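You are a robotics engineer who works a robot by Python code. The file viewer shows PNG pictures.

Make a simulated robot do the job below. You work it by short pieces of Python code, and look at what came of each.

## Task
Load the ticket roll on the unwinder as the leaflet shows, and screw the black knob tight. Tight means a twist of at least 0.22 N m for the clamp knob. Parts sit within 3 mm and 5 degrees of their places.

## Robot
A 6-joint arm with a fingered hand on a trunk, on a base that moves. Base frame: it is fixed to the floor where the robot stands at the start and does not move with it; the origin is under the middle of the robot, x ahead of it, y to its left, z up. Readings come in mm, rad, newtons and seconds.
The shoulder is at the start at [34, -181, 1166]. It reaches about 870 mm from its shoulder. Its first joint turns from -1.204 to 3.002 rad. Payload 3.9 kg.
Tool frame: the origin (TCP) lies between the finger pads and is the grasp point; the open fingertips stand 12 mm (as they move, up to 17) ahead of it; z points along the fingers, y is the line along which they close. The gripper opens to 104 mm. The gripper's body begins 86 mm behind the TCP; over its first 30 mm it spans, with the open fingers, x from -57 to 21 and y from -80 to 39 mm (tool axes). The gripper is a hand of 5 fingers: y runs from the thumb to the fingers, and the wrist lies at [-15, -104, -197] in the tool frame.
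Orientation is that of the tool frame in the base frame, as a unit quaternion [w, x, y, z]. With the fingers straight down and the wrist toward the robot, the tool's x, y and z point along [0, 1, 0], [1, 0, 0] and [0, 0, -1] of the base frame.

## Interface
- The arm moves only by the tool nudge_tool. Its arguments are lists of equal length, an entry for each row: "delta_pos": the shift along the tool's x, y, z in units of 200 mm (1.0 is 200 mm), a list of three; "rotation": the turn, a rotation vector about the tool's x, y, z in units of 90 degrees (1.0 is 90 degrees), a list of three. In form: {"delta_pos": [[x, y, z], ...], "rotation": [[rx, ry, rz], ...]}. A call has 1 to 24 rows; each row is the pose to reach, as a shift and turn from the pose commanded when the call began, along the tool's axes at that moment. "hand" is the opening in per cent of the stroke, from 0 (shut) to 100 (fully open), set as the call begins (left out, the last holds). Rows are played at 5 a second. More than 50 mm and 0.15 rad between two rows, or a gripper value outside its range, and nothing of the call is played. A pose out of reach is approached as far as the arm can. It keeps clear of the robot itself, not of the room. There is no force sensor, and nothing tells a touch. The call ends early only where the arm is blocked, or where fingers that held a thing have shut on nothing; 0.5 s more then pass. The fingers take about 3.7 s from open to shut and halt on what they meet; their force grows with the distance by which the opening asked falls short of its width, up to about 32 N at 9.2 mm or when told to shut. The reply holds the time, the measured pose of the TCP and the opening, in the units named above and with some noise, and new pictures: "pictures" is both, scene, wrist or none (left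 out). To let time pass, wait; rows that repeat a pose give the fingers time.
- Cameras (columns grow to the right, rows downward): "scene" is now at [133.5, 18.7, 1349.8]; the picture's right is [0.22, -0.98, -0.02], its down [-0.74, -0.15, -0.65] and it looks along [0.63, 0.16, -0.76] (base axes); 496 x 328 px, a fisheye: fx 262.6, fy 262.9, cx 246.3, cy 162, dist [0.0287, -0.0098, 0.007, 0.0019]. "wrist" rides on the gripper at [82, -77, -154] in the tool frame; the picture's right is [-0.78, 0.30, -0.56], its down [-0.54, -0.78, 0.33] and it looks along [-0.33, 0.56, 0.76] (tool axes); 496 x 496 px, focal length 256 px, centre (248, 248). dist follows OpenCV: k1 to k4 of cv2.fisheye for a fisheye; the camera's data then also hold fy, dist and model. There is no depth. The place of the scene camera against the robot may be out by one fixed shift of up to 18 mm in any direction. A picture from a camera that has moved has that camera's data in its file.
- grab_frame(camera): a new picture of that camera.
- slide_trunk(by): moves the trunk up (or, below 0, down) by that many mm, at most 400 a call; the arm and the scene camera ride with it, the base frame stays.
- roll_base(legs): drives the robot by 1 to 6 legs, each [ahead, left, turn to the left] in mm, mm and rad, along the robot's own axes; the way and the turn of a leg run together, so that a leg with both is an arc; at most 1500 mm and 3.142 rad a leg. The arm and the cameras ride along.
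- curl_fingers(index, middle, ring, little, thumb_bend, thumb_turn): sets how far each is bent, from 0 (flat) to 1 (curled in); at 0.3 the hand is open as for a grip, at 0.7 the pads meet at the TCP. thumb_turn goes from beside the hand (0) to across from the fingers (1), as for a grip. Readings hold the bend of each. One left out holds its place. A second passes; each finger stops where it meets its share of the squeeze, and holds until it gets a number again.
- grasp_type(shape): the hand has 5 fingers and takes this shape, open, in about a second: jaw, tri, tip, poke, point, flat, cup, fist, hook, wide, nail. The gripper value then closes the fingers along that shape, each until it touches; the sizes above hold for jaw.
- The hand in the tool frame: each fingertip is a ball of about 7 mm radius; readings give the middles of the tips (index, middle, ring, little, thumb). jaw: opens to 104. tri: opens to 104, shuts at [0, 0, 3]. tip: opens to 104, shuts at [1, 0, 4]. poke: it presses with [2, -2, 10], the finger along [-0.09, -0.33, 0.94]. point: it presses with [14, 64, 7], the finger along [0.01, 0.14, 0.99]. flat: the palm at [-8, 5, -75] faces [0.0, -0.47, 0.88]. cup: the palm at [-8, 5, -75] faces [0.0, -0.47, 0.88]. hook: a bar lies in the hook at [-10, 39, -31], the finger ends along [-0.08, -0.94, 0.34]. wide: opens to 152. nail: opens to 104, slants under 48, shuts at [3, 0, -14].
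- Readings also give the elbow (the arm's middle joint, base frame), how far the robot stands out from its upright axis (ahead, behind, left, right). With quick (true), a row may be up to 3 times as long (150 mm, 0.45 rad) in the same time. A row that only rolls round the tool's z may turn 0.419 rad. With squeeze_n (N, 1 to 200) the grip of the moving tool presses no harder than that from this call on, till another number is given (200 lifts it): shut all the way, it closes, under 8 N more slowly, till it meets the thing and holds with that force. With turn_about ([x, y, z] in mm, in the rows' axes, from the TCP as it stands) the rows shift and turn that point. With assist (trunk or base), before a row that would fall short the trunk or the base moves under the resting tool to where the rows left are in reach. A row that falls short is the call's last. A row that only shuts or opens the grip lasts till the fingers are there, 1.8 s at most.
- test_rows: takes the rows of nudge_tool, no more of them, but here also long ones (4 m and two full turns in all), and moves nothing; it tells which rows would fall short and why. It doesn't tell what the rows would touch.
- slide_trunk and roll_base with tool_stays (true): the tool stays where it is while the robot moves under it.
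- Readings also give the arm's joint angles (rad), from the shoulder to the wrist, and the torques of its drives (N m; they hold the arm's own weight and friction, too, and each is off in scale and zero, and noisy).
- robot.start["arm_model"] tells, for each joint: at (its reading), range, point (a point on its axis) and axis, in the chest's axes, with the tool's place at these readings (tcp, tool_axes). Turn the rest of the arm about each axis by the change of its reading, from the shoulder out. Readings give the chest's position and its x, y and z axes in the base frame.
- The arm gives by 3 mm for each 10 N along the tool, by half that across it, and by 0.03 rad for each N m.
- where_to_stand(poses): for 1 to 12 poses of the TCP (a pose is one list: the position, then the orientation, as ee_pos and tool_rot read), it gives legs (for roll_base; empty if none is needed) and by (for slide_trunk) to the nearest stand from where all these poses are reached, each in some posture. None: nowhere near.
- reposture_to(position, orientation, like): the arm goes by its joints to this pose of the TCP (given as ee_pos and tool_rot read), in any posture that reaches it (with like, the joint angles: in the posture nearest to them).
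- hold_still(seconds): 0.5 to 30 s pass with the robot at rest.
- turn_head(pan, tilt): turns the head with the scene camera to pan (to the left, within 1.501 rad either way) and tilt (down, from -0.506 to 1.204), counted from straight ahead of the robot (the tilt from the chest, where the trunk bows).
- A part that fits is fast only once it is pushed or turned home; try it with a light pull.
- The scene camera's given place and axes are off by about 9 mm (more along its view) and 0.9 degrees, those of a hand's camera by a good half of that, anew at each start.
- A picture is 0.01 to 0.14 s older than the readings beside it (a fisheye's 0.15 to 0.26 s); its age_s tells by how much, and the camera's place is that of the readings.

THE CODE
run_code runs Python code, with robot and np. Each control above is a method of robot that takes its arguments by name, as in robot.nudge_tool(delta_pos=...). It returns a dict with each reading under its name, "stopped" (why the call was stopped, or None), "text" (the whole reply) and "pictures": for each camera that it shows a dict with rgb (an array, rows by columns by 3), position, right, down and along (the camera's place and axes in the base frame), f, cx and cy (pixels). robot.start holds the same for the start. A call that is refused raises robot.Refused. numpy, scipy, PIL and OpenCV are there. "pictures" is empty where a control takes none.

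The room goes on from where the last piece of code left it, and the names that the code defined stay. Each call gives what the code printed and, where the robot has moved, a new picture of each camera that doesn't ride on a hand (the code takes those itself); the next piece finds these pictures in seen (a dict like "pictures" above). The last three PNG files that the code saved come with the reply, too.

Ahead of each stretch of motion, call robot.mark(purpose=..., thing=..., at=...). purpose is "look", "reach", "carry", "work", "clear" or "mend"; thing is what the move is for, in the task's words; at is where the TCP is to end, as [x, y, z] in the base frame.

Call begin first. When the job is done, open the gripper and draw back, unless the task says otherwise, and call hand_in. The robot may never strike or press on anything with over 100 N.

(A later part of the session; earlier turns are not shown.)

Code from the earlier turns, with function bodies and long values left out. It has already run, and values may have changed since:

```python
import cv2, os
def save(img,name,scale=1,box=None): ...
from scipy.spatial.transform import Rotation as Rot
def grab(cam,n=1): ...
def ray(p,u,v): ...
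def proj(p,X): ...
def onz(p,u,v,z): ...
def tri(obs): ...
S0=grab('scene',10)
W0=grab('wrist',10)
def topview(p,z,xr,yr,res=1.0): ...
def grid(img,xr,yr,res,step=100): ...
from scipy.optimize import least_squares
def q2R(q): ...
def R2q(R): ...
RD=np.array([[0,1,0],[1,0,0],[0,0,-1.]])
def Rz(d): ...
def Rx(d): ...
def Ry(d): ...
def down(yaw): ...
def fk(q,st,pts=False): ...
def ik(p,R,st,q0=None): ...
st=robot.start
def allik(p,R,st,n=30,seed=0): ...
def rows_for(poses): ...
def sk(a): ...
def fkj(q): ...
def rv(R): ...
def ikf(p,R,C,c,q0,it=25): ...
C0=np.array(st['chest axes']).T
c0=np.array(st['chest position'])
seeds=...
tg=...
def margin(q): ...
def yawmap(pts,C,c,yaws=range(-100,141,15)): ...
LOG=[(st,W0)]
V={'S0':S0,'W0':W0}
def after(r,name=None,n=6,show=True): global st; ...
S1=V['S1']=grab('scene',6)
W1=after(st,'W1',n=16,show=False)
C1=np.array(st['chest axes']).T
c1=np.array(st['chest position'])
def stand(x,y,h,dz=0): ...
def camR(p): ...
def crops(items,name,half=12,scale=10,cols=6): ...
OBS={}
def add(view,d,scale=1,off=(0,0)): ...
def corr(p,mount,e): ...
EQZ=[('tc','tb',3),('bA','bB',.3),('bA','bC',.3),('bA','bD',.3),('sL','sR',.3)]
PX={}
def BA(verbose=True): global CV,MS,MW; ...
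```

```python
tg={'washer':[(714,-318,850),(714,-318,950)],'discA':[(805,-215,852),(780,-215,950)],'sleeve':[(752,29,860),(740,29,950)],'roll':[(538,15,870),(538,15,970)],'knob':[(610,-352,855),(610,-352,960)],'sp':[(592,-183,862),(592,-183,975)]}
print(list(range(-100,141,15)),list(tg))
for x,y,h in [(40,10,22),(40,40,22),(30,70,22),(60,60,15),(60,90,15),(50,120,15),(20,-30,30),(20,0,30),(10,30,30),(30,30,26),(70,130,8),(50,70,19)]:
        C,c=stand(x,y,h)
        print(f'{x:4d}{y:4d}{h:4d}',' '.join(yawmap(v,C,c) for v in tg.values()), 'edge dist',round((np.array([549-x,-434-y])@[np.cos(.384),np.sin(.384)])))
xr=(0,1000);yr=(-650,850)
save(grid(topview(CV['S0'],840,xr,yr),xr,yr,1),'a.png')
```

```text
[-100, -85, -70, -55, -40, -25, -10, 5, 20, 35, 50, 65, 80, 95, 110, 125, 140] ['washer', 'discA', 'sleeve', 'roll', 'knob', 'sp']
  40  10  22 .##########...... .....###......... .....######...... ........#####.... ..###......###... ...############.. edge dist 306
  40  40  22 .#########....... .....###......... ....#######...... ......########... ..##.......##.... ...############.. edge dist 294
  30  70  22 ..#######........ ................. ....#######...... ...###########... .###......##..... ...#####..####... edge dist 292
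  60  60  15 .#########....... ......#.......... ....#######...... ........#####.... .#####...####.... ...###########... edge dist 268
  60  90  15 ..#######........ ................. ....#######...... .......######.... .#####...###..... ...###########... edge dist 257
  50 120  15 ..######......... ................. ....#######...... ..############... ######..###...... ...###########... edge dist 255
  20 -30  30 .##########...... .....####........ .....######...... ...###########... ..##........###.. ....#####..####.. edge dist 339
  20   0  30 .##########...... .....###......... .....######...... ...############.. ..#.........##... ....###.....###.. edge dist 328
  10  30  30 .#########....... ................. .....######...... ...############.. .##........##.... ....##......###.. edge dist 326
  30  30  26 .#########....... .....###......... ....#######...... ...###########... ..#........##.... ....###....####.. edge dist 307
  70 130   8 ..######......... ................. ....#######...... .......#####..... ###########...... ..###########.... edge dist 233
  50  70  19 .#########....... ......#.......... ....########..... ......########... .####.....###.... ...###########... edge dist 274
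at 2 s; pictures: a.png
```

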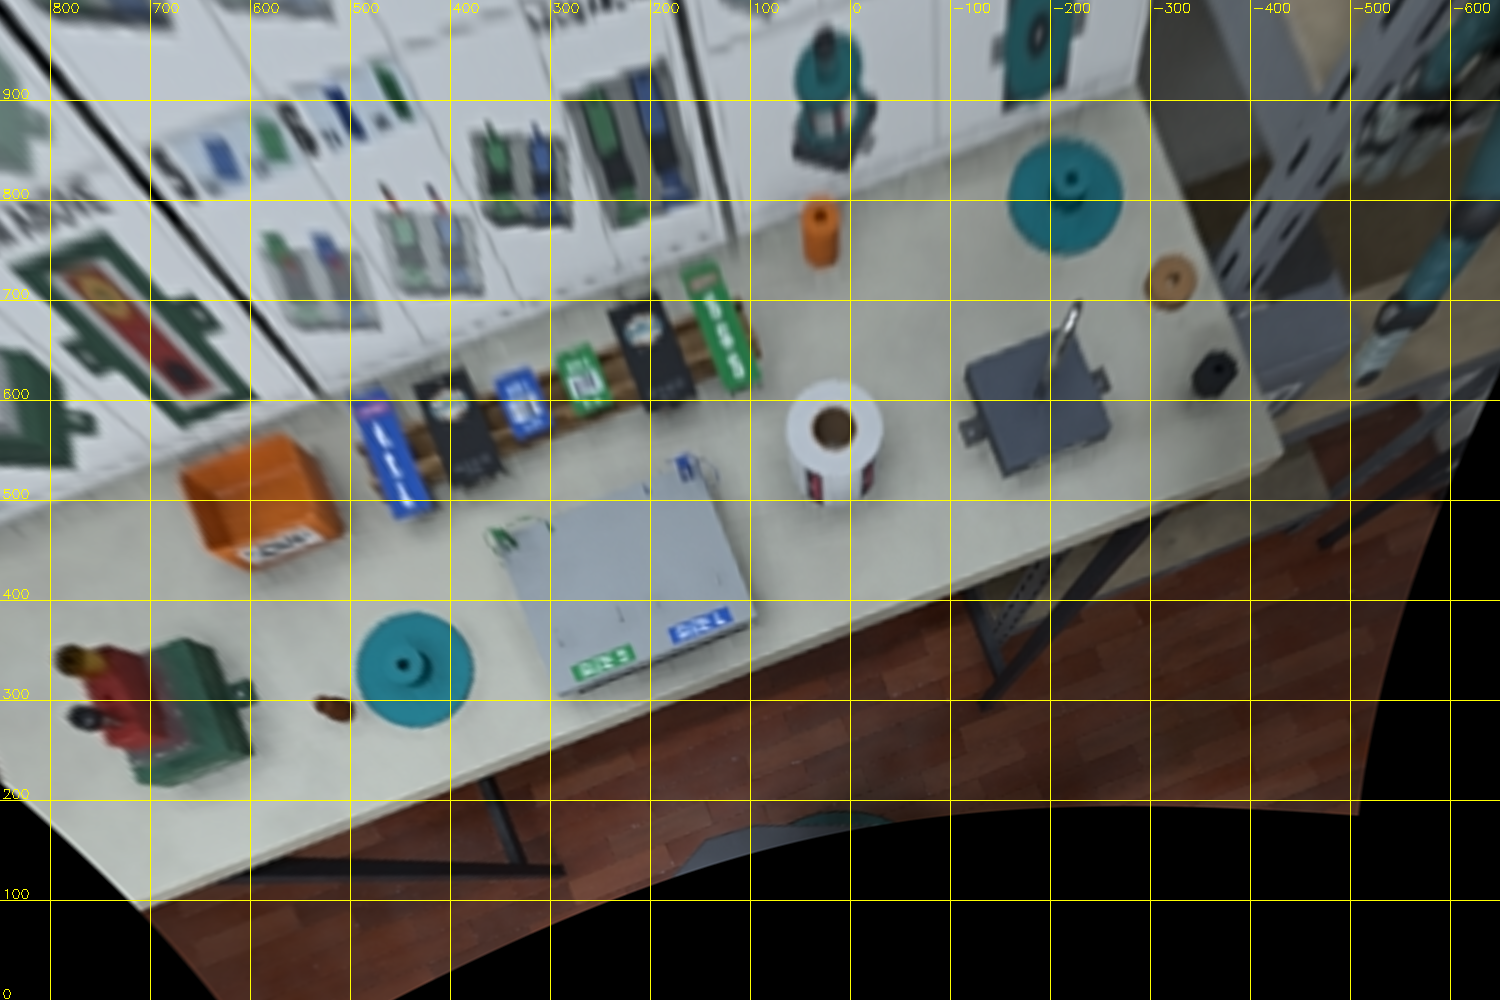

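```python
robot.mark(purpose='reach',thing='unwinder washer',at=[714,-318,850])
r=robot.roll_base(legs=[[52,10,0.39]])
print(r['text'])
r=robot.turn_head(pan=-0.55,tilt=0.85)
print(r['text'])
W2=after(r,'W2',show=False);S2=V['S2']=grab('scene',6)
save(W2['rgb'],'a.png',2);save(S2['rgb'],'b.png',3)
def chest(): return np.array(st['chest axes']).T,np.array(st['chest position'])
for p,yaw in [((620,-220,1050),10),((600,-200,1050),0)]:
    q,e,sv,P=ikf(p,down(yaw),*chest(),seeds['dn'][0]);print(q,e)
    for s in np.linspace(0,1,9):
        pp,RR,PP=fk(np.array(st['joint angles'])*(1-s)+q*s,st,True);print(pp.round(),RR[:,2],PP[3].round(),PP[6].round())
```

```text
time: 4.1
ee_pos: [609.3, -61.1, 1185.5]
tool_rot: [-0.002, 0.555, 0.832, 0.0]
gripper_width: 103.8
shape: jaw
bend: [0.3, 0.3, 0.3, 0.3, 0.3, 0.97]
fingertips: [[5.9, 58.5, 3.0], [-11.3, 58.6, 3.4], [-28.8, 58.2, 0.7], [-42.3, 58.3, -18.6], [-0.6, -59.2, 1.3]]
joint angles: [-0.262, 2.52, 0.0, 2.201, 1.372, -0.368, 1.265]
joint torques: [11.68, 6.44, -0.16, -5.18, -0.55, 0.15, -0.05]
elbow: [297.2, -278.1, 1544.4]
trunk travel left (down, up): [-393.0, 64.0]
robot x, y, heading: [49.9, 20.8, 0.388]
stands out: [562.0, 323.0, 287.0, 454.0]
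chest position: [26.8, 7.0, 1289.9]
chest axes: [[0.9233, 0.3838, -0.0131], [-0.3838, 0.9234, 0.0029], [0.0132, 0.0024, 0.9999]]
head pan, tilt: [0.223, 0.775]
time: 5.6
ee_pos: [608.8, -61.6, 1185.9]
tool_rot: [-0.002, 0.555, 0.832, 0.001]
gripper_width: 103.8
shape: jaw
bend: [0.3, 0.3, 0.3, 0.3, 0.3, 0.97]
fingertips: [[5.9, 58.5, 3.0], [-11.3, 58.6, 3.4], [-28.8, 58.2, 0.7], [-42.3, 58.3, -18.6], [-0.6, -59.2, 1.3]]
joint angles: [-0.262, 2.519, 0.0, 2.201, 1.372, -0.368, 1.264]
joint torques: [11.5, 7.01, -0.19, -5.34, -0.57, 0.26, -0.06]
elbow: [297.2, -278.6, 1540.4]
trunk travel left (down, up): [-393.0, 64.0]
robot x, y, heading: [49.9, 20.8, 0.388]
stands out: [562.0, 323.0, 287.0, 454.0]
chest position: [26.4, 6.6, 1289.9]
chest axes: [[0.9234, 0.3837, -0.0127], [-0.3837, 0.9234, 0.0031], [0.0129, 0.002, 0.9999]]
head pan, tilt: [-0.55, 0.85]
[-0.36  1.75  0.    2.12  0.97 -0.79  1.1 ] 8.058012091741093
[ 607.  -60. 1188.] [ 0.  0. -1.] [ 298. -282. 1541.] [ 547. -101. 1341.]
[ 612.  -76. 1175.] [-0.  0. -1.] [ 305. -306. 1521.] [ 552. -118. 1328.]
[ 617.  -93. 1160.] [-0.01  0.01 -1.  ] [ 310. -328. 1499.] [ 557. -134. 1313.]
[ 621. -110. 1143.] [-0.01  0.01 -1.  ] [ 314. -349. 1475.] [ 561. -149. 1297.]
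[ 623. -126. 1125.] [-0.02  0.01 -1.  ] [ 315. -368. 1449.] [ 563. -165. 1280.]
[ 624. -143. 1106.] [-0.03  0.01 -1.  ] [ 315. -385. 1422.] [ 565. -180. 1261.]
[ 623. -159. 1085.] [-0.04  0.01 -1.  ] [ 312. -401. 1394.] [ 564. -194. 1241.]
[ 620. -174. 1063.] [-0.05  0.01 -1.  ] [ 308. -414. 1365.] [ 562. -208. 1220.]
[ 615. -189. 1040.] [-0.07  0.01 -1.  ] [ 301. -424. 1336.] [ 559. -220. 1197.]
[-0.12  1.33  0.    2.23  0.74 -1.29  1.1 ] 0.34395302572029035
[ 607.  -60. 1188.] [ 0.  0. -1.] [ 298. -282. 1541.] [ 547. -101. 1341.]
[ 612.  -87. 1178.] [ 0.01 -0.   -1.  ] [ 301. -322. 1513.] [ 549. -126. 1331.]
[ 616. -112. 1165.] [ 0.02 -0.01 -1.  ] [ 302. -356. 1479.] [ 550. -148. 1318.]
[ 619. -135. 1150.] [ 0.03 -0.01 -1.  ] [ 300. -386. 1440.] [ 550. -167. 1302.]
[ 619. -154. 1133.] [ 0.03 -0.01 -1.  ] [ 298. -409. 1397.] [ 548. -183. 1285.]
[ 618. -171. 1114.] [ 0.03 -0.01 -1.  ] [ 293. -426. 1352.] [ 545. -196. 1266.]
[ 614. -184. 1094.] [ 0.03 -0.01 -1.  ] [ 287. -435. 1305.] [ 541. -206. 1245.]
[ 609. -194. 1072.] [ 0.02 -0.01 -1.  ] [ 280. -437. 1257.] [ 536. -212. 1225.]
[ 600. -200. 1050.] [-0. -0. -1.] [ 272. -432. 1209.] [ 529. -215. 1203.]
at 6 s; pictures: scene, a.png, b.png
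```

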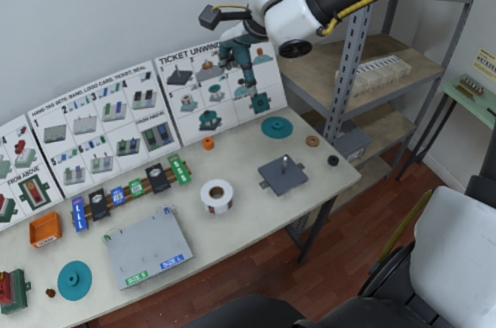

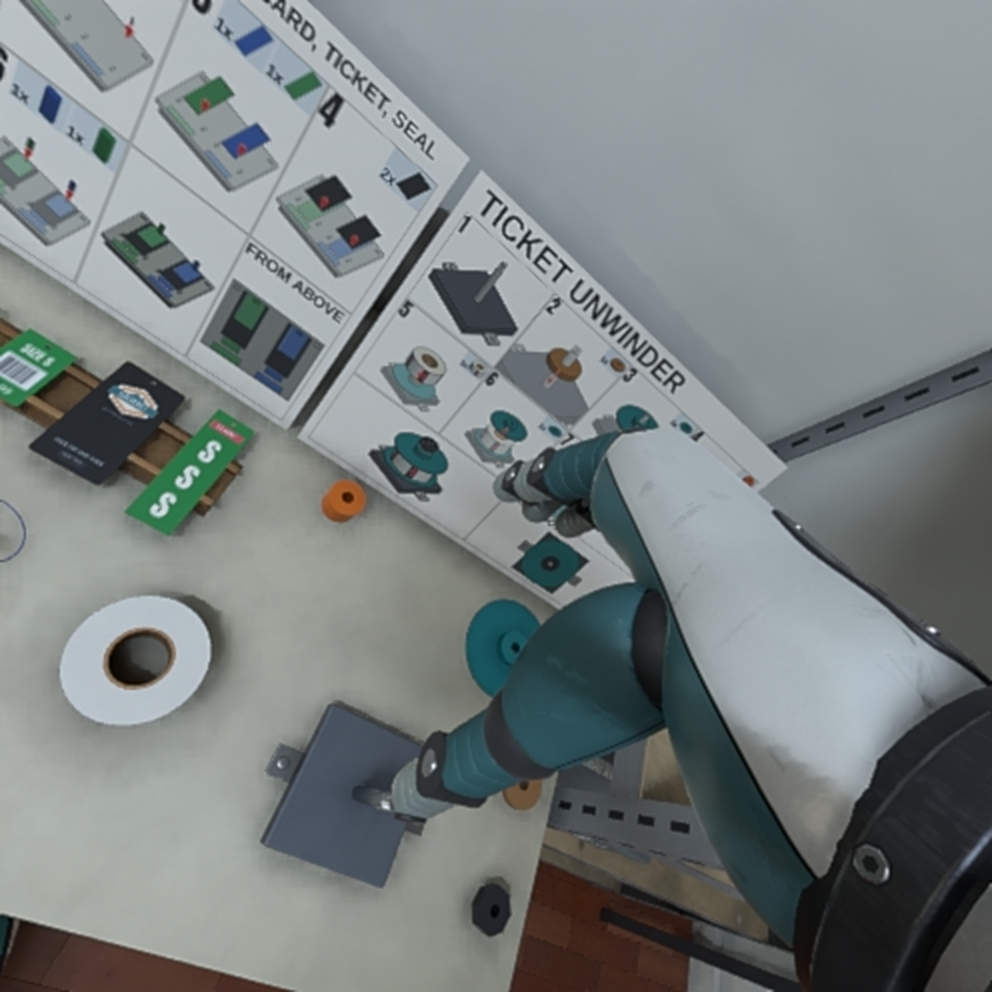

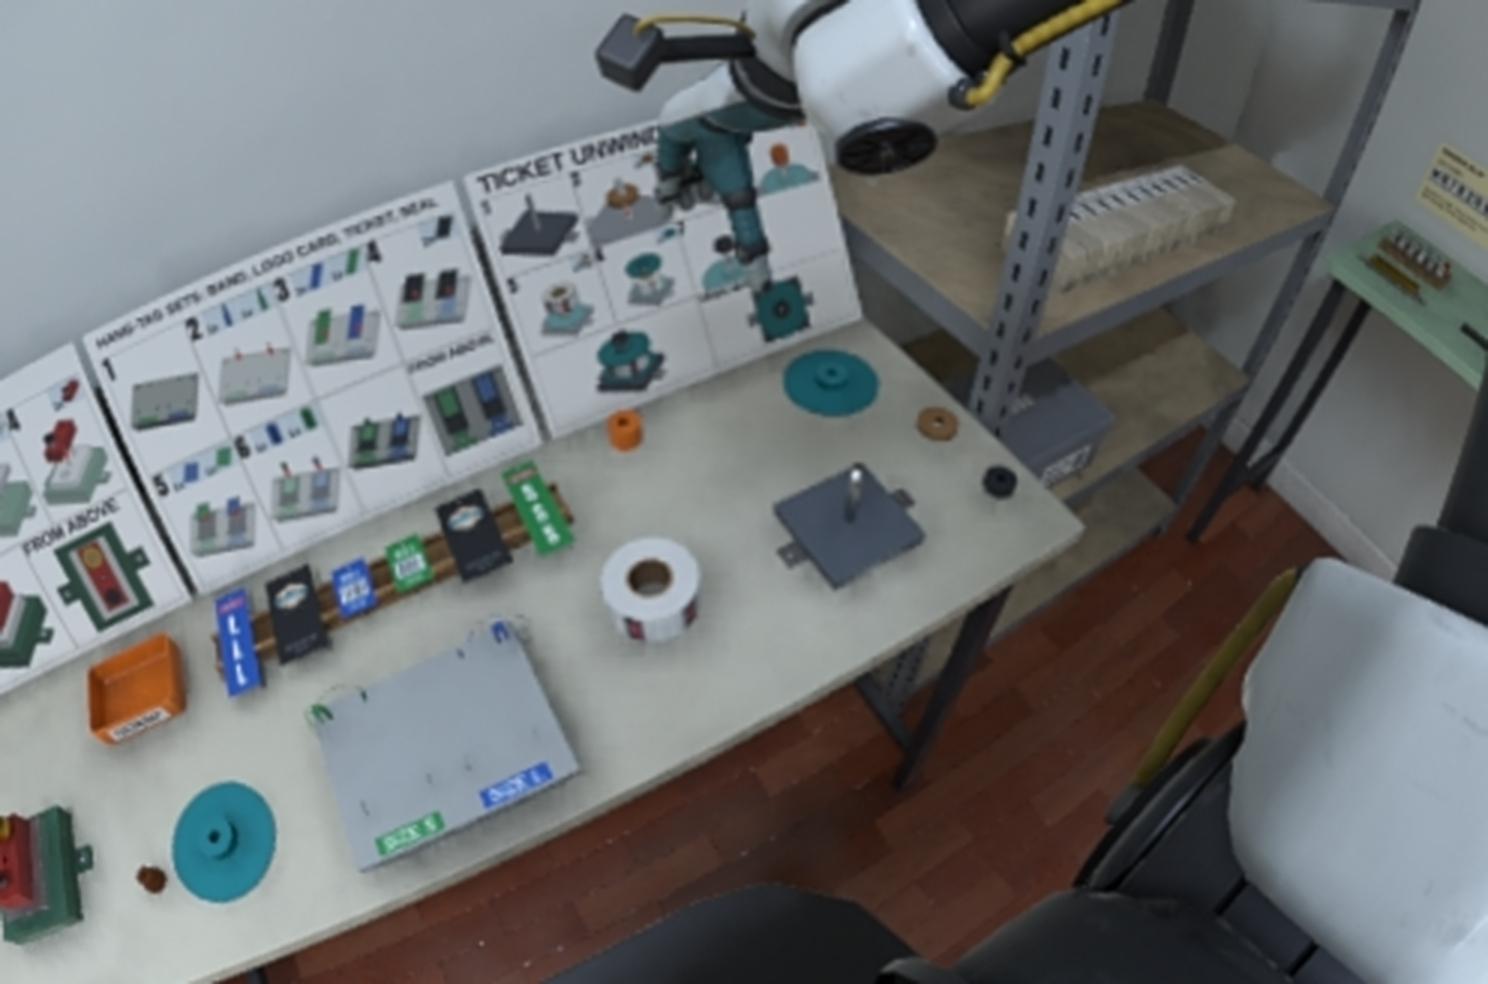

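```python
add('W2',dict(sleeve=(347,497),hubA=(516,648),knob=(495,911),lf=(551,564),bA=(336,702),bD=(262,841),bC=(383,887),sL=(283,763),roll=(140,658)),2)
add('S2',dict(sleeve=(625,420),hubA=(832,373),washer=(938,422),knob=(1002,478),lf=(781,308),tc=(1084,526),tb=(862,319),bA=(776,505),bD=(836,580),bC=(924,532),sL=(790,555),roll=(650,578)),3)
BA()
def yawscan(p,yaws=range(-60,121,15),q0=None):
    for yaw in yaws:
        q,e,sv,P=ikf(p,down(yaw),*chest(),seeds['dn'][0] if q0 is None else q0,40)
        if e<1: print('  ',yaw,q,'sv',round(sv),'elbow',P[2].round())
for p in [(592,-183,862),(592,-183,960),(714,-318,857)]:
    print(p);yawscan(p)
# post
print('post',tri([(CV['S2'],1003/3,402/3),(CV['S0'],240+1112/6,70+347/6)]))
for v,pts,s in [('W2',[(660,792),(660,832),(660,868)],2),('W0',[(992,120),(992,180),(992,245)],2)]:
    for u,w in pts:
        o,d=ray(CV[v],u/s,w/s); print(v,o,np.degrees(np.arctan2(d[1],d[0])))
```

```text
cost 53.167155181620906 n 106
MW [ 0.48 -1.77 -0.26 -2.26  1.22  0.3   3.17] [2.75 2.64 3.68 4.02 4.44 4.17 3.87]
MS [ 10.77   7.13   5.26  -7.68 -12.06  12.31   1.79]
S0 [ 0.21 -0.07 -0.18  1.24  1.52  0.23] rms 0.15 worst bC 0.56
S1 [-0.27  0.06  0.19  0.79 -0.72 -0.51] rms 0.23 worst bA 0.86
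S2 [ 0.02 -0.06 -0.08 -1.08  0.33  0.26] rms 0.26 worst bD 1.01
W0 [ 0.01  0.23  0.51 -0.   -0.64 -0.15] rms 0.22 worst sL 0.83
W1 [-0.02 -0.32 -0.51 -1.97  2.28 -1.33] rms 0.1 worst sR 0.4
W2 [ 0.05  0.17  0.06  1.99 -0.6   1.  ] rms 0.4 worst bA 1.32
bA [ 622.41 -113.54  855.69] [4.17 3.36 5.23]
bB [ 661.08 -214.11  855.7 ] [4.51 3.68 5.24]
bC [ 561.46 -252.98  855.86] [3.94 3.56 5.24]
bD [ 521.55 -151.9   855.58] [3.64 3.16 5.23]
hubA [ 801.44 -215.19  857.24] [5.49 4.13 5.81]
knob [ 611.68 -351.78  862.38] [4.38 4.11 5.52]
lf [ 892.69 -173.23  886.29] [6.17 4.31 5.82]
roll [538.31  13.62 881.78] [3.69 3.05 5.2 ]
sL [ 566.44 -120.48  847.59] [3.88 3.23 5.34]
sR [ 614.91 -244.59  847.59] [4.29 3.68 5.34]
sleeve [749.96  26.15 869.77] [4.95 3.7  5.47]
sptop [ 593.04 -182.99  930.47] [4.6  3.31 6.43]
tb [ 913.94 -284.45  844.62] [7.13 4.8  6.34]
tc [ 550.   -432.4   840.92] [4.29 4.58 5.93]
washer [ 712.8  -317.34  849.88] [5.33 4.3  6.12]
(592, -183, 862)
   -60 [ 0.2   0.19  0.    1.63 -0.46 -1.7   1.33] sv 102 elbow [ 237. -165.  976.]
   -45 [ 0.12  0.23  0.    1.74 -0.36 -1.58  1.13] sv 96 elbow [ 219. -189.  974.]
   -30 [ 0.04  0.31  0.    1.82 -0.21 -1.47  0.95] sv 90 elbow [ 206. -220.  976.]
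   -15 [-0.02  0.41  0.    1.88 -0.03 -1.35  0.77] sv 84 elbow [ 198. -257.  986.]
   0 [-0.08  0.53  0.    1.91  0.19 -1.23  0.59] sv 78 elbow [ 197. -296. 1003.]
   15 [-0.12  0.66  0.    1.92  0.43 -1.1   0.38] sv 74 elbow [ 202. -331. 1026.]
   30 [-0.13  0.76  0.    1.89  0.69 -1.02  0.11] sv 71 elbow [ 214. -356. 1050.]
   45 [-0.1   0.84  0.    1.84  0.97 -1.01 -0.23] sv 69 elbow [ 230. -368. 1067.]
   60 [-0.02  0.86  0.    1.75  1.2  -1.1  -0.59] sv 69 elbow [ 248. -365. 1073.]
   75 [ 0.1   0.83  0.    1.63  1.33 -1.28 -0.91] sv 69 elbow [ 269. -349. 1070.]
   90 [ 0.23  0.77  0.    1.5   1.36 -1.5  -1.19] sv 69 elbow [ 293. -325. 1065.]
   105 [ 0.36  0.7   0.    1.37  1.32 -1.72 -1.45] sv 67 elbow [ 317. -295. 1062.]
   120 [ 0.48  0.62  0.    1.24  1.21 -1.92 -1.72] sv 61 elbow [ 341. -264. 1063.]
(592, -183, 960)
   -60 [ 0.32  0.23  0.    1.81 -0.45 -1.96  1.18] sv 88 elbow [ 275. -163.  992.]
   -45 [ 0.24  0.29  0.    1.92 -0.32 -1.86  1.02] sv 77 elbow [ 259. -191.  988.]
   -30 [ 0.16  0.39  0.    2.02 -0.12 -1.77  0.89] sv 66 elbow [ 247. -231.  992.]
   -15 [ 0.07  0.54  0.    2.09  0.11 -1.64  0.8 ] sv 55 elbow [ 238. -284. 1009.]
   0 [-0.03  0.75  0.    2.13  0.36 -1.45  0.73] sv 46 elbow [ 233. -343. 1046.]
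   15 [-0.14  0.97  0.    2.13  0.61 -1.21  0.63] sv 36 elbow [ 237. -394. 1101.]
   30 [-0.21  1.16  0.    2.09  0.86 -0.97  0.42] sv 26 elbow [ 247. -423. 1155.]
   45 [-0.19  1.23  0.    2.03  1.15 -0.89  0.05] sv 27 elbow [ 257. -428. 1177.]
   60 [-0.06  1.17  0.    1.93  1.4  -1.03 -0.38] sv 37 elbow [ 267. -417. 1161.]
   75 [ 0.1   1.07  0.    1.81  1.52 -1.28 -0.72] sv 48 elbow [ 282. -394. 1134.]
   90 [ 0.25  0.96  0.    1.69  1.54 -1.54 -1.  ] sv 57 elbow [ 303. -364. 1112.]
   105 [ 0.39  0.85  0.    1.57  1.51 -1.8  -1.24] sv 63 elbow [ 326. -330. 1098.]
(714, -318, 857)
   -60 [ 0.5   0.48  0.    1.04 -0.19 -1.36  1.27] sv 78 elbow [ 340. -221. 1044.]
   -45 [ 0.4   0.54  0.    1.17 -0.06 -1.26  1.06] sv 86 elbow [ 320. -247. 1038.]
   -30 [ 0.32  0.6   0.    1.25  0.11 -1.15  0.83] sv 88 elbow [ 305. -273. 1040.]
   -15 [ 0.27  0.67  0.    1.29  0.32 -1.04  0.57] sv 84 elbow [ 297. -297. 1048.]
   0 [ 0.25  0.74  0.    1.29  0.57 -0.97  0.25] sv 74 elbow [ 296. -315. 1060.]
   15 [ 0.28  0.79  0.    1.23  0.83 -0.95 -0.13] sv 65 elbow [ 304. -325. 1074.]
   30 [ 0.37  0.81  0.    1.1   1.07 -1.03 -0.55] sv 55 elbow [ 323. -323. 1088.]
   45 [ 0.55  0.8   0.    0.87  1.18 -1.18 -0.97] sv 39 elbow [ 354. -306. 1107.]
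post (array([ 636.82, -330.64,  951.34]), [11.936126068821695, 11.936126068821551])
W2 [ 508.17  -15.7  1340.12] -54.600523479459355
W2 [ 508.17  -15.7  1340.12] -58.764412880157415
W2 [ 508.17  -15.7  1340.12] -62.27916957364338
W0 [ 410.08 -208.81 1219.86] -26.300783454790814
W0 [ 410.08 -208.81 1219.86] -29.924908478252014
W0 [ 410.08 -208.81 1219.86] -34.11580961495598
at 6 s; pictures: none, as the robot has not moved
```

```python
p=np.array([655,-265,1000.]);R=down(15)
q,e,sv,P=ikf(p,R,*chest(),seeds['dn'][0],60);print(q,e,sv)
for s in np.linspace(0,1,7):
    pp,RR,PP=fk(np.array(st['joint angles'])*(1-s)+q*s,st,True);print(pp.round(),RR[:,2],PP[3].round(),PP[6].round())
r=robot.reposture_to(position=p.tolist(),orientation=R2q(R),like=q.tolist())
print(r['text'])
cmd_p,cmd_R=p,R
after(r,show=False)
r=robot.grasp_type(shape='tri')
print(r['text'])
W3=after(r,'W3',show=False);S3=V['S3']=grab('scene',6)
save(W3['rgb'],'a.png',3);save(S3['rgb'],'b.png',6,(200,50,420,220))
```

```text
[-0.16  1.35  0.    1.88  0.98 -0.9   0.57] 0.04153212385619571 13.010289628888104
[ 607.  -60. 1188.] [ 0.  0. -1.] [ 298. -282. 1541.] [ 547. -101. 1341.]
[ 632.  -97. 1185.] [ 0.05  0.02 -1.  ] [ 303. -333. 1502.] [ 565. -141. 1334.]
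[ 652. -138. 1171.] [ 0.08  0.02 -1.  ] [ 303. -375. 1454.] [ 579. -181. 1318.]
[ 666. -179. 1145.] [ 0.1   0.02 -1.  ] [ 300. -407. 1399.] [ 589. -220. 1291.]
[ 671. -216. 1107.] [ 0.09  0.01 -1.  ] [ 293. -428. 1339.] [ 595. -254. 1254.]
[ 668. -246. 1058.] [ 0.06  0.01 -1.  ] [ 283. -438. 1276.] [ 595. -281. 1207.]
[ 655. -265. 1000.] [-0.  0. -1.] [ 270. -434. 1214.] [ 590. -298. 1153.]
time: 9.6
ee_pos: [653.5, -263.6, 999.8]
tool_rot: [0.0, 0.609, 0.793, 0.0]
gripper_width: 103.8
shape: jaw
bend: [0.3, 0.3, 0.3, 0.3, 0.3, 0.97]
fingertips: [[5.9, 58.5, 3.0], [-11.3, 58.6, 3.4], [-28.8, 58.2, 0.7], [-42.3, 58.3, -18.6], [-0.6, -59.2, 1.3]]
joint angles: [-0.22, 1.417, 0.0, 1.904, 0.974, -0.845, 0.635]
joint torques: [8.71, 14.24, -0.2, 1.34, -1.01, 0.69, 0.01]
elbow: [272.4, -435.9, 1232.1]
trunk travel left (down, up): [-393.0, 64.0]
robot x, y, heading: [49.9, 20.8, 0.388]
stands out: [525.0, 323.0, 287.0, 581.0]
chest position: [26.2, 4.6, 1289.8]
chest axes: [[0.9234, 0.3837, -0.0119], [-0.3837, 0.9234, 0.0042], [0.0126, 0.0007, 0.9999]]
head pan, tilt: [-0.55, 0.85]
time: 10.5
ee_pos: [653.6, -263.5, 1000.3]
tool_rot: [0.0, 0.609, 0.794, 0.0]
gripper_width: 102.0
shape: tri
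bend: [0.31, 0.3, 0.92, 0.92, 0.3, 0.97]
fingertips: [[8.5, 58.1, 3.2], [-8.5, 59.1, 3.5], [-25.3, -7.9, -50.7], [-35.3, -10.7, -56.2], [-0.6, -59.2, 1.3]]
joint angles: [-0.22, 1.419, 0.0, 1.904, 0.974, -0.845, 0.637]
joint torques: [8.57, 13.08, -0.27, 1.04, -1.03, 0.59, -0.05]
elbow: [273.3, -436.7, 1235.3]
trunk travel left (down, up): [-393.0, 64.0]
robot x, y, heading: [49.9, 20.8, 0.388]
stands out: [525.0, 323.0, 287.0, 581.0]
chest position: [26.3, 4.5, 1290.0]
chest axes: [[0.9234, 0.3837, -0.0119], [-0.3837, 0.9234, 0.0042], [0.0126, 0.0007, 0.9999]]
head pan, tilt: [-0.55, 0.85]
at 10 s; pictures: scene, a.png, b.png
```

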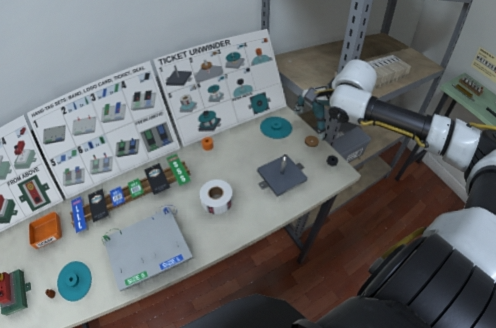

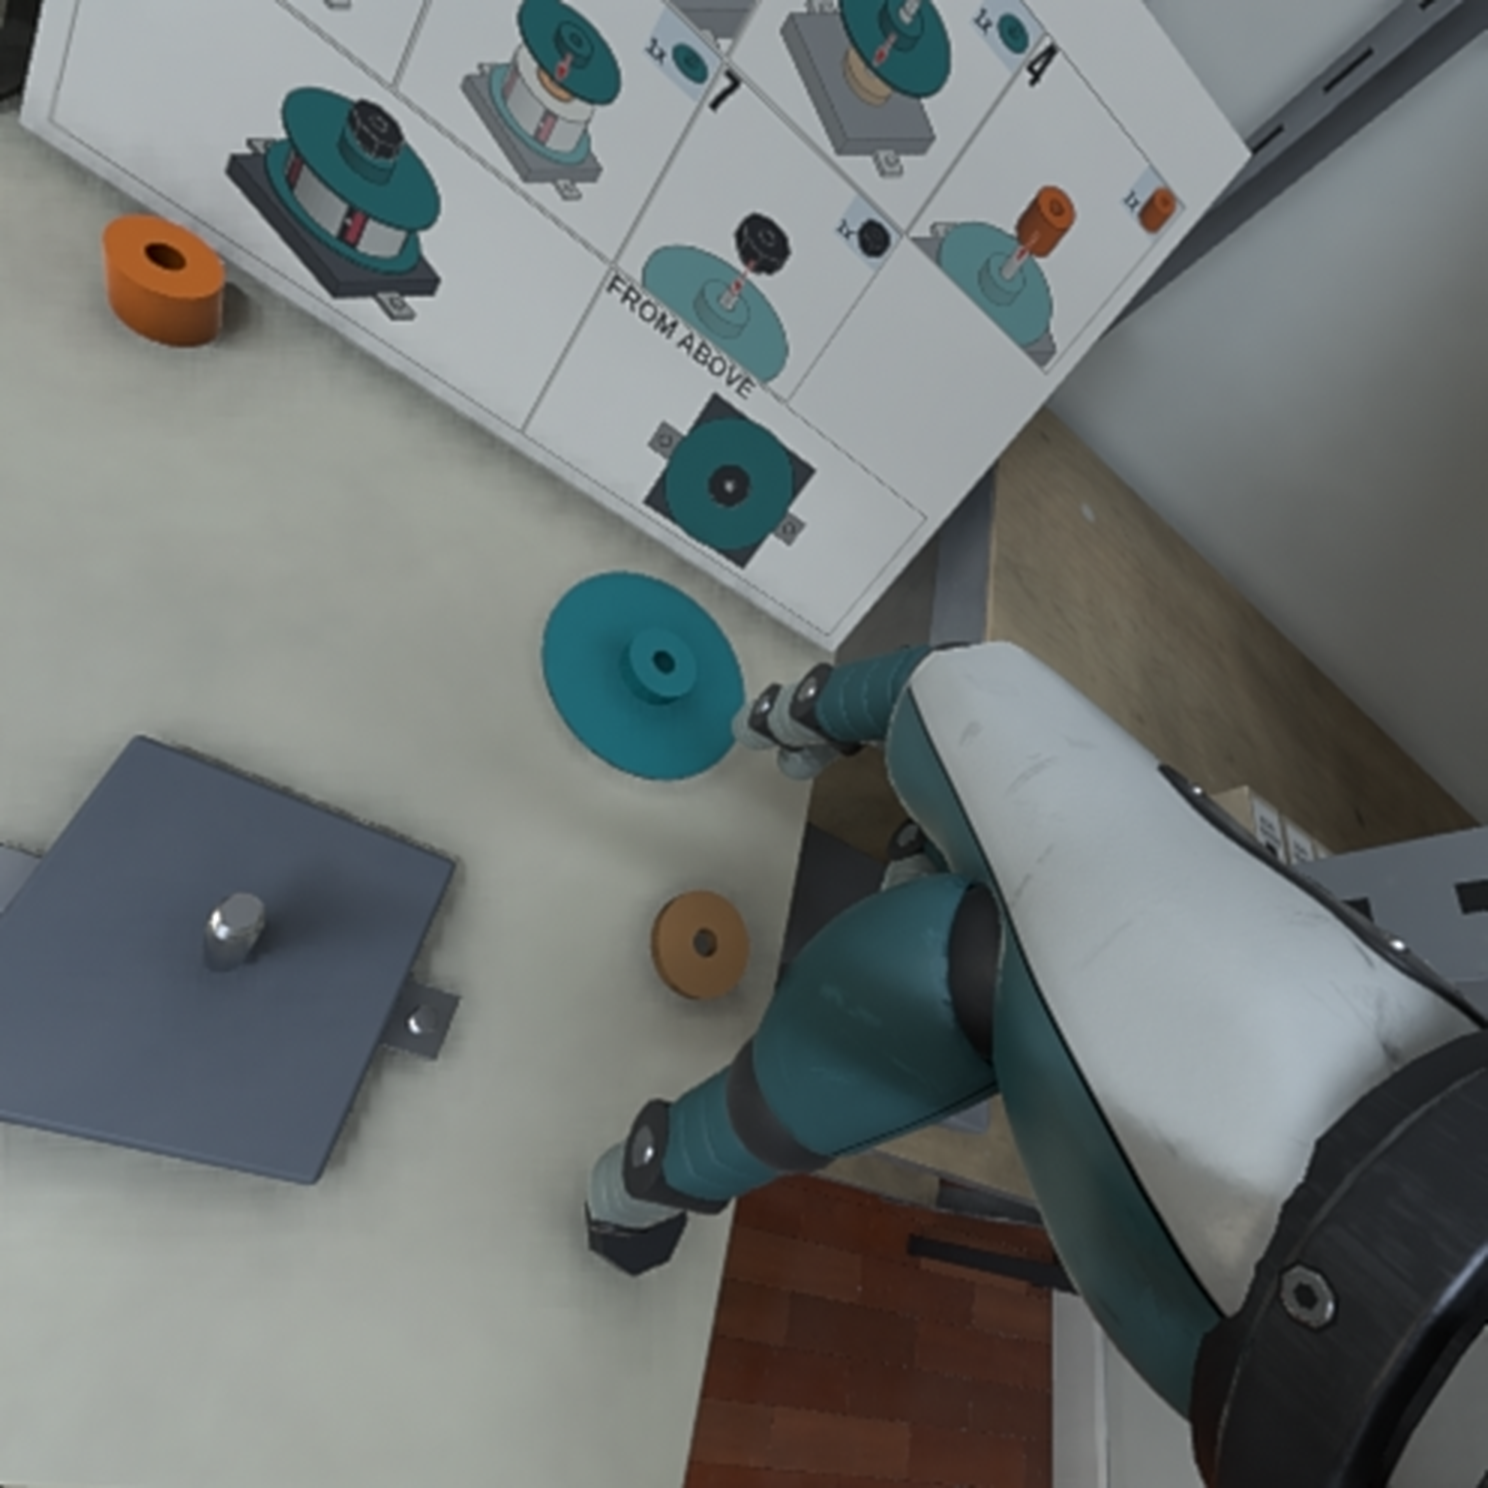

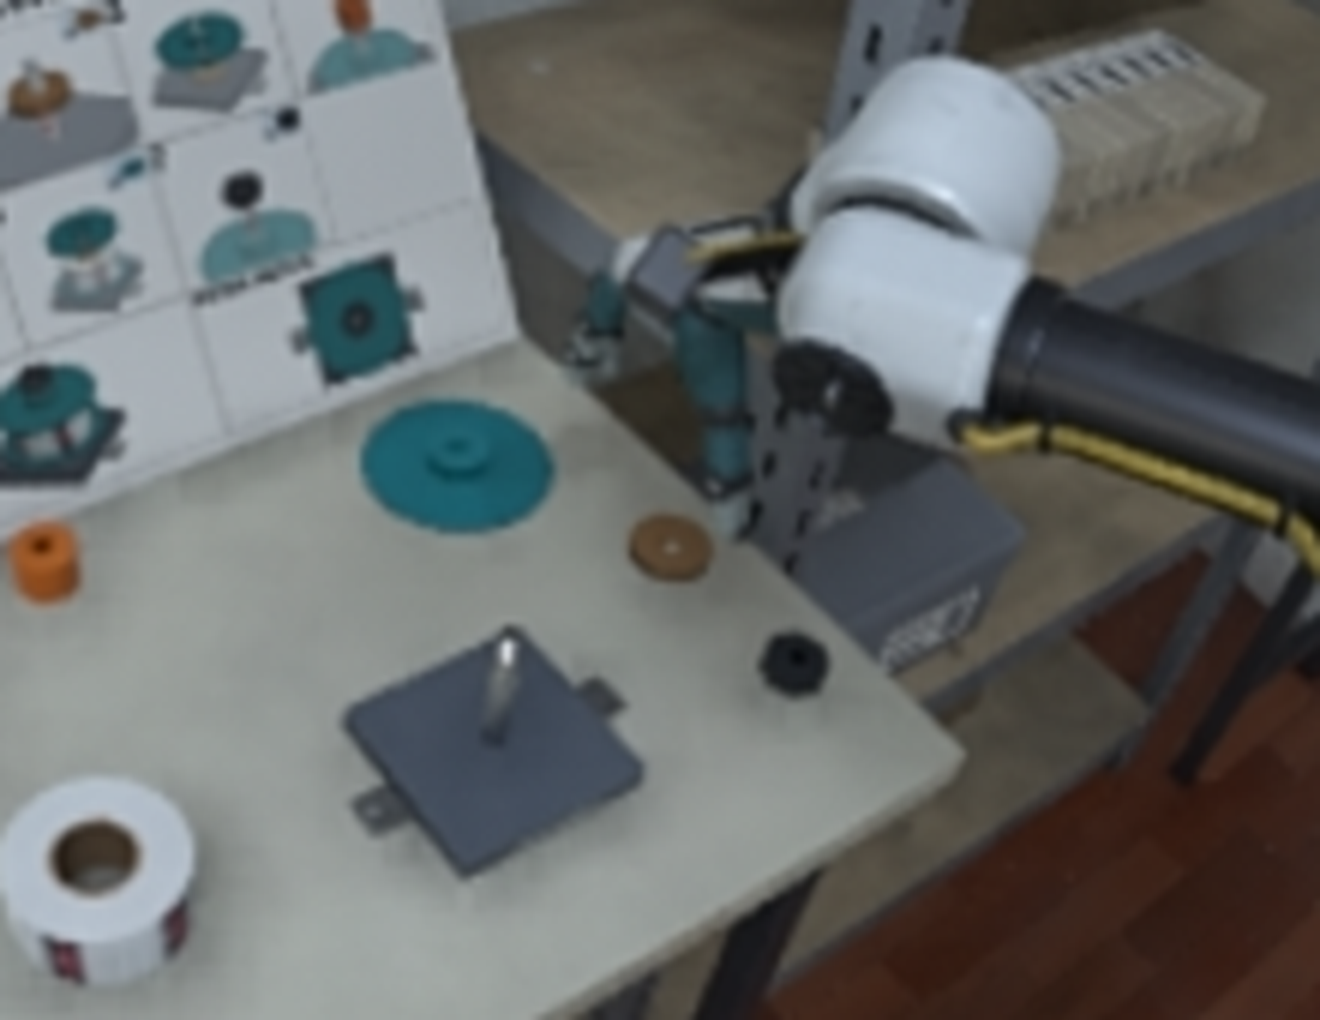

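```python
add('W3',dict(sleeve=(165,257),hubA=(664,662),lf=(729,486),bA=(139,736),bB=(456,862),bC=(318,1182),sR=(423,1019),washer=(705,942),tb=(833,651),sptop=(244,912)),3)
BA()
def detJ(q): return np.linalg.det(fkj(np.array(q))[2])/1e12
print(detJ(st['joint angles']),detJ(seeds['dn'][0]),detJ(robot.start['joint angles']))
for v in ['W0','W3']: print(v)
crops([(v+k,V[v],OBS[(v,k)]) for k in ['bA','bB','bC','bD','sptop','hubA','washer','sleeve','sL','sR','knob'] for v in ['W0','W1','W2','W3'] if (v,k) in OBS],'a.png',half=12,scale=8,cols=8)
save(W3['rgb'],'b.png',20,(55,285,105,335))
```

```text
cost 59.59861225824666 n 126
MW [ 1.75 -2.45  1.71 -5.2   5.06  2.27  2.47] [2.73 2.59 3.58 3.63 4.01 4.05 3.53]
MS [11.03  6.25  5.58 -7.94 -8.97 13.26  1.72]
S0 [ 0.24 -0.12 -0.25  1.08  2.07  0.07] rms 0.15 worst bC 0.6
S1 [-0.31  0.07  0.21  0.63 -0.63 -0.49] rms 0.24 worst bA 0.87
S2 [ 0.04 -0.04 -0.02 -1.09 -0.31  0.27] rms 0.26 worst bD 0.98
W0 [-0.01 -0.19  0.39 -0.65 -0.15  0.31] rms 0.23 worst sL 0.89
W1 [-0.23 -0.5  -0.35 -2.42  2.19 -0.69] rms 0.09 worst bD 0.4
W2 [ 0.13 -0.05 -0.02  1.02 -0.44  1.76] rms 0.42 worst bA 1.34
W3 [ 0.14  0.89  0.04  1.45 -0.69 -3.06] rms 0.1 worst tb 0.35
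bA [ 625.31 -116.77  853.53] [3.13 2.98 4.17]
bB [ 664.3  -217.63  853.51] [3.35 3.2  4.18]
bC [ 563.61 -256.67  853.75] [3.13 3.09 4.18]
bD [ 523.99 -154.99  853.4 ] [2.95 2.84 4.18]
hubA [ 805.44 -219.71  854.71] [3.88 3.58 4.63]
knob [ 613.79 -356.06  860.74] [3.46 3.46 4.48]
lf [ 897.33 -177.67  883.69] [4.21 3.76 4.66]
roll [541.38  11.44 879.13] [2.99 2.73 4.36]
sL [ 569.35 -123.59  844.78] [3.05 2.9  4.28]
sR [ 618.08 -248.75  844.76] [3.26 3.19 4.29]
sleeve [754.77  23.35 866.35] [3.47 3.23 4.32]
sptop [ 595.03 -186.67  929.77] [3.03 2.88 4.17]
tb [ 918.87 -289.44  842.03] [5.4  4.13 5.22]
tc [ 551.73 -437.12  838.97] [3.59 3.76 4.91]
washer [ 715.79 -321.89  847.69] [3.79 3.64 4.75]
-6.393782429155801 -268.1385003417055 52.03336615867186
W0
W3
at 10 s; pictures: a.png, b.png
```

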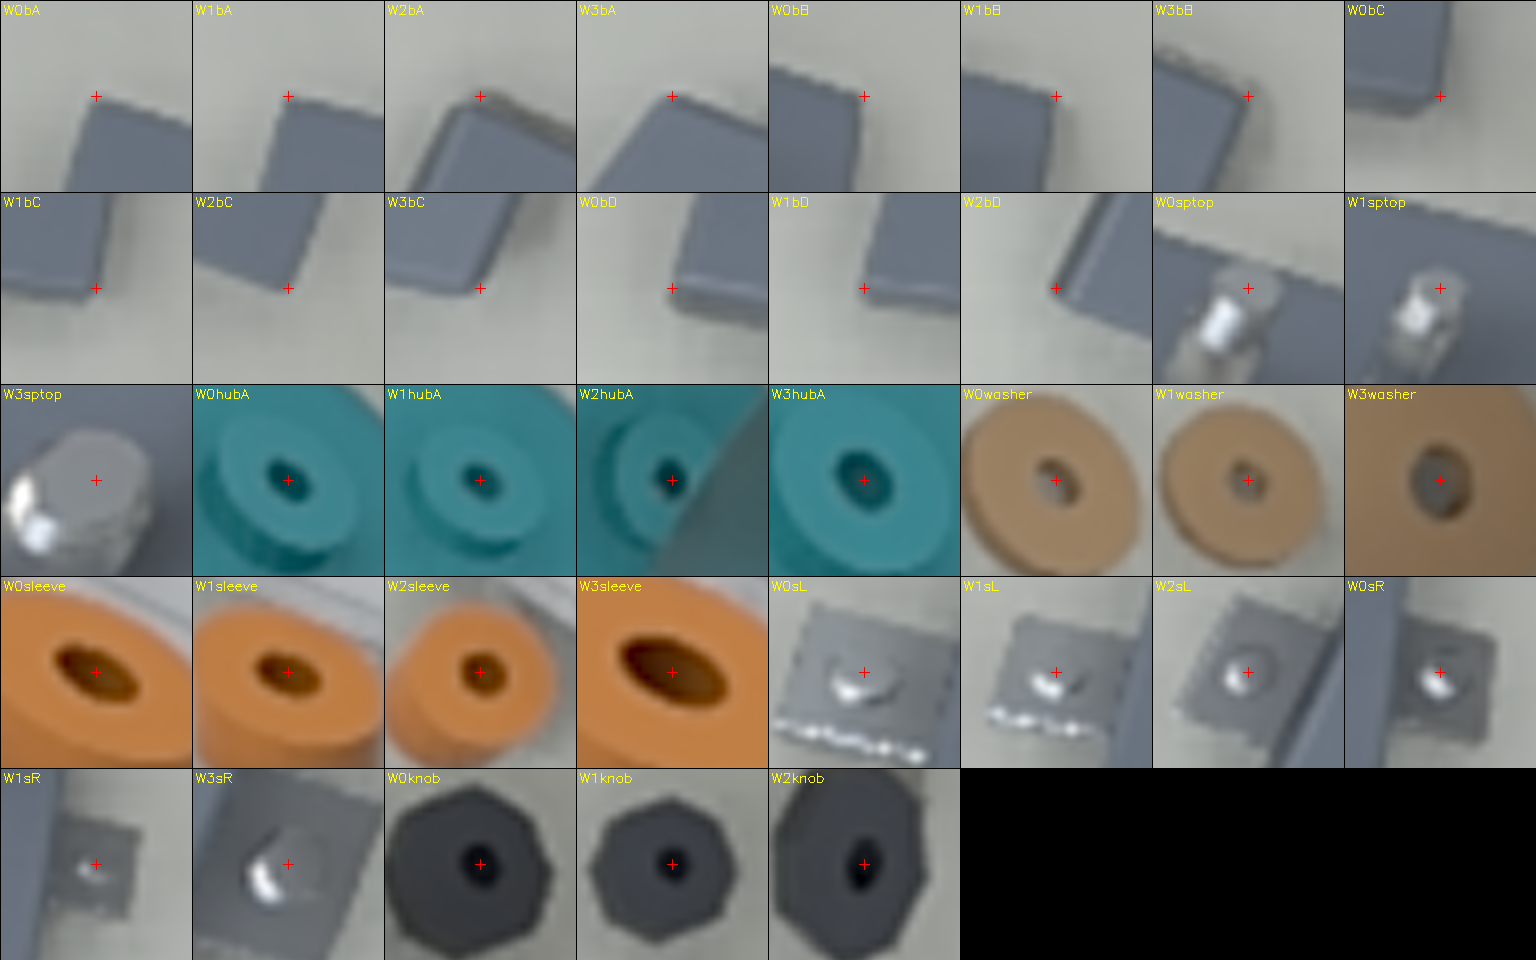

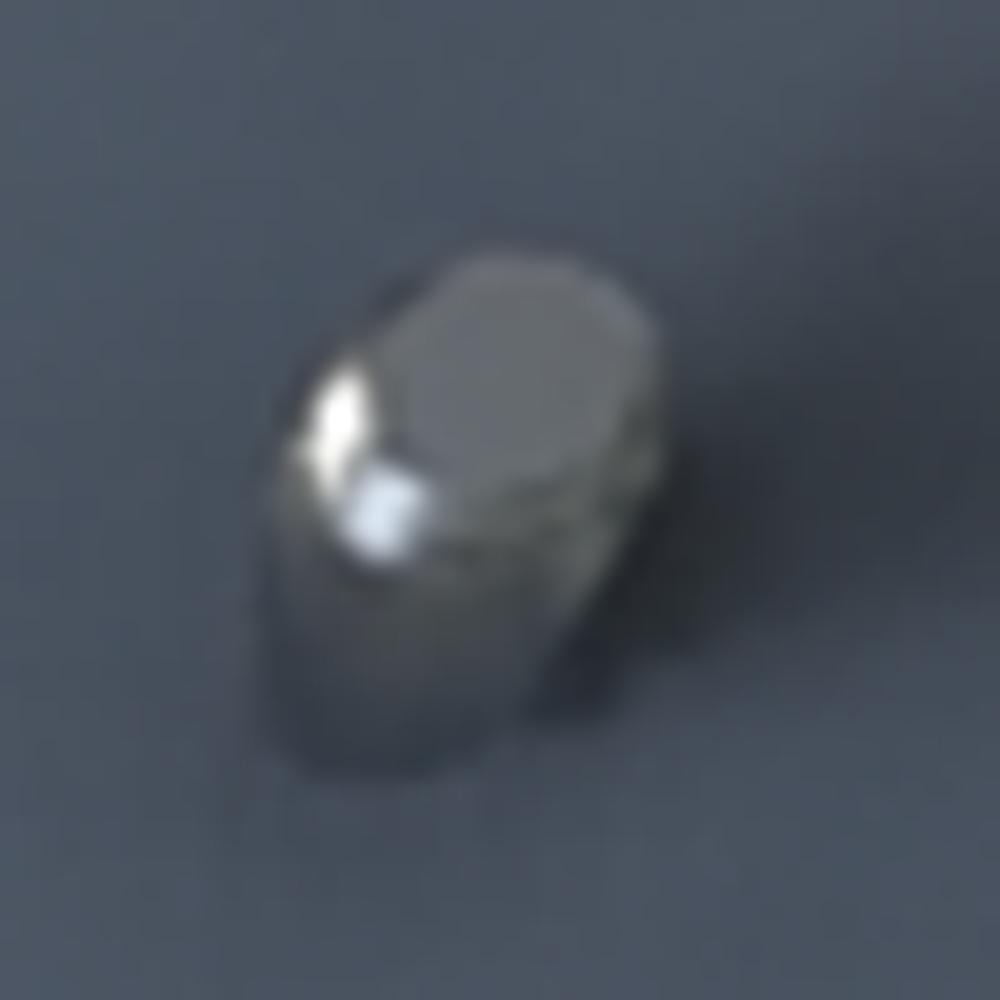

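```python
from scipy.ndimage import map_coordinates,gaussian_filter
def circ(c,r,th=None,n=(0,0,1)):
    if th is None: th=np.linspace(0,2*np.pi,73)
    n=np.array(n,float);n/=np.linalg.norm(n);a=np.cross([0,1,0],n);a/=np.linalg.norm(a);b=np.cross(n,a)
    return np.array(c)+r*(np.outer(np.cos(th),a)+np.outer(np.sin(th),b))
def zoom(p,center,half=30,scale=12,curves=(),pts=(),gam=0.75):
    u,v=proj(p,center)[0] if len(center)==3 else center
    M=np.array([[1/scale,0,u-half],[0,1/scale,v-half]]);N=int(2*half*scale)
    im=cv2.warpAffine(p['rgb'].astype(np.float32),M,(N,N),flags=cv2.INTER_CUBIC|cv2.WARP_INVERSE_MAP)
    im=(255*(im.clip(0,255)/255)**gam).astype(np.uint8)
    cols=[(255,0,0),(255,255,0),(0,255,0),(255,0,255),(0,255,255),(255,128,0)]
    for i,c in enumerate(curves):
        q=(proj(p,c)-[u-half,v-half])*scale
        for a in q:
            if np.abs(a).max()<1e4: cv2.circle(im,(int(round(a[0])),int(round(a[1]))),1,cols[i%6],-1)
    for a in pts:
        a=(np.array(a)-[u-half,v-half])*scale;cv2.circle(im,(int(round(a[0])),int(round(a[1]))),2,(255,255,255),-1)
    return im
def edges(p,uv,nr,search=2.5,thr=6):
    s=np.arange(-search-1,search+1.01,0.125)
    U=uv[:,None,:]+s[None,:,None]*nr[:,None,:]
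    if 'co' not in p:
        from scipy.ndimage import spline_filter
        p['co']=[spline_filter(gaussian_filter(p['rgb'][:,:,c].astype(float),0.4)) for c in range(3)]
    I=np.stack([map_coordinates(p['co'][c],[U[...,1],U[...,0]],order=3,prefilter=False,mode='mirror') for c in range(3)],-1)
    g=np.linalg.norm(I[:,8:]-I[:,:-8],axis=2)[:,4:-4];ss=s[8:-8]
    k=g.argmax(1);ok=(k>0)&(k<len(ss)-1)&(g.max(1)>thr);k=k.clip(1,len(ss)-2);ar=np.arange(len(k))
    a,b,c=g[ar,k-1],g[ar,k],g[ar,k+1];d=ss[k]+0.125*0.5*(a-c)/np.minimum(a-2*b+c,-1e-9)*ok
    E=uv+d[:,None]*nr;H,Wd=p['rgb'].shape[:2]
    ok&=(E[:,0]>3)&(E[:,0]<Wd-4)&(E[:,1]>3)&(E[:,1]<H-4)
    return E,ok
def circ_edges(p,c,r,part='all',n=(0,0,1),search=2.5,thr=6,mask=None):
    L=np.linalg.norm(np.diff(proj(p,circ(c,r,n=n)),axis=0),axis=1).sum()
    th=np.linspace(0,2*np.pi,int(np.clip(L/2.5,12,60)),endpoint=False)
    P=circ(c,r,th,n);nn=np.array(n,float)/np.linalg.norm(n)
    w=p['position']-P;w-=np.outer(w@nn,nn);f=np.sum((P-c)*w,1)/r/np.linalg.norm(w,axis=1)
    if part=='far': th=th[f<-0.05]
    if part=='near': th=th[f>0.15]
    if len(th)==0 or (np.array(c)-p['position'])@p['along']<30: return th[:0],np.zeros((0,2)),np.zeros((0,2))
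    uv=proj(p,circ(c,r,th,n));t=proj(p,circ(c,r,th+.01,n))-proj(p,circ(c,r,th-.01,n));t/=np.linalg.norm(t,axis=1)[:,None];nr=t[:,::-1]*[1,-1]
    E,ok=edges(p,uv,nr,search,thr)
    if mask is None: mask=p.get('mask')
    if mask is not None:
        ok&=~mask[E[:,1].round().astype(int).clip(0,mask.shape[0]-1),E[:,0].round().astype(int).clip(0,mask.shape[1]-1)]
    return th[ok],E[ok],nr[ok]
def polymask(polys,scale=1,shape=(496,496),off=(0,0)):
    m=np.zeros(shape,np.uint8)
    for P in polys: cv2.fillPoly(m,[np.round(np.array(P)/scale+off).astype(np.int32)],1)
    return m>0
HM=polymask([[(720,720),(760,670),(930,630),(1020,630),(1200,760),(1488,1000),(1488,1488),(1190,1488),(1160,1400),(990,1110),(830,1180),(680,1230),(580,1240),(570,1170),(640,1090),(740,1030),(790,930),(870,880),(880,790),(770,790)]],3)
for v in ['W0','W1','W2','W3']: V[v]['mask']=HM;CV[v]['mask']=HM
sp=PX['sptop']
ims=[]
for v,h in [('W0',22),('W1',22),('W3',22)]:
    c=CV[v]
    ims.append(np.vstack([zoom(c,sp-[0,0,32],h,11),zoom(c,sp-[0,0,32],h,11,[circ(sp,4.5),circ(sp-[0,0,12],4.5),circ(sp-[0,0,12],6),circ([sp[0],sp[1],854],6)])]))
save(np.hstack(ims),'a.png')
c=CV['W3'];w=PX['washer'];h=PX['hubA'];s=PX['sleeve']
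save(np.hstack([zoom(c,w,25,10,[circ(w,6.3),circ(w,24),circ([*w[:2],841],24)]),zoom(c,h,41.67,6,[circ(h,6.3),circ(h,18),circ([*h[:2],843],18),circ([*h[:2],843],56)]),zoom(c,s-[0,0,12],25,10,[circ(s,6.3),circ(s,18),circ([*s[:2],841],18)])]),'b.png')
```

```text
at 10 s; pictures: a.png, b.png
```

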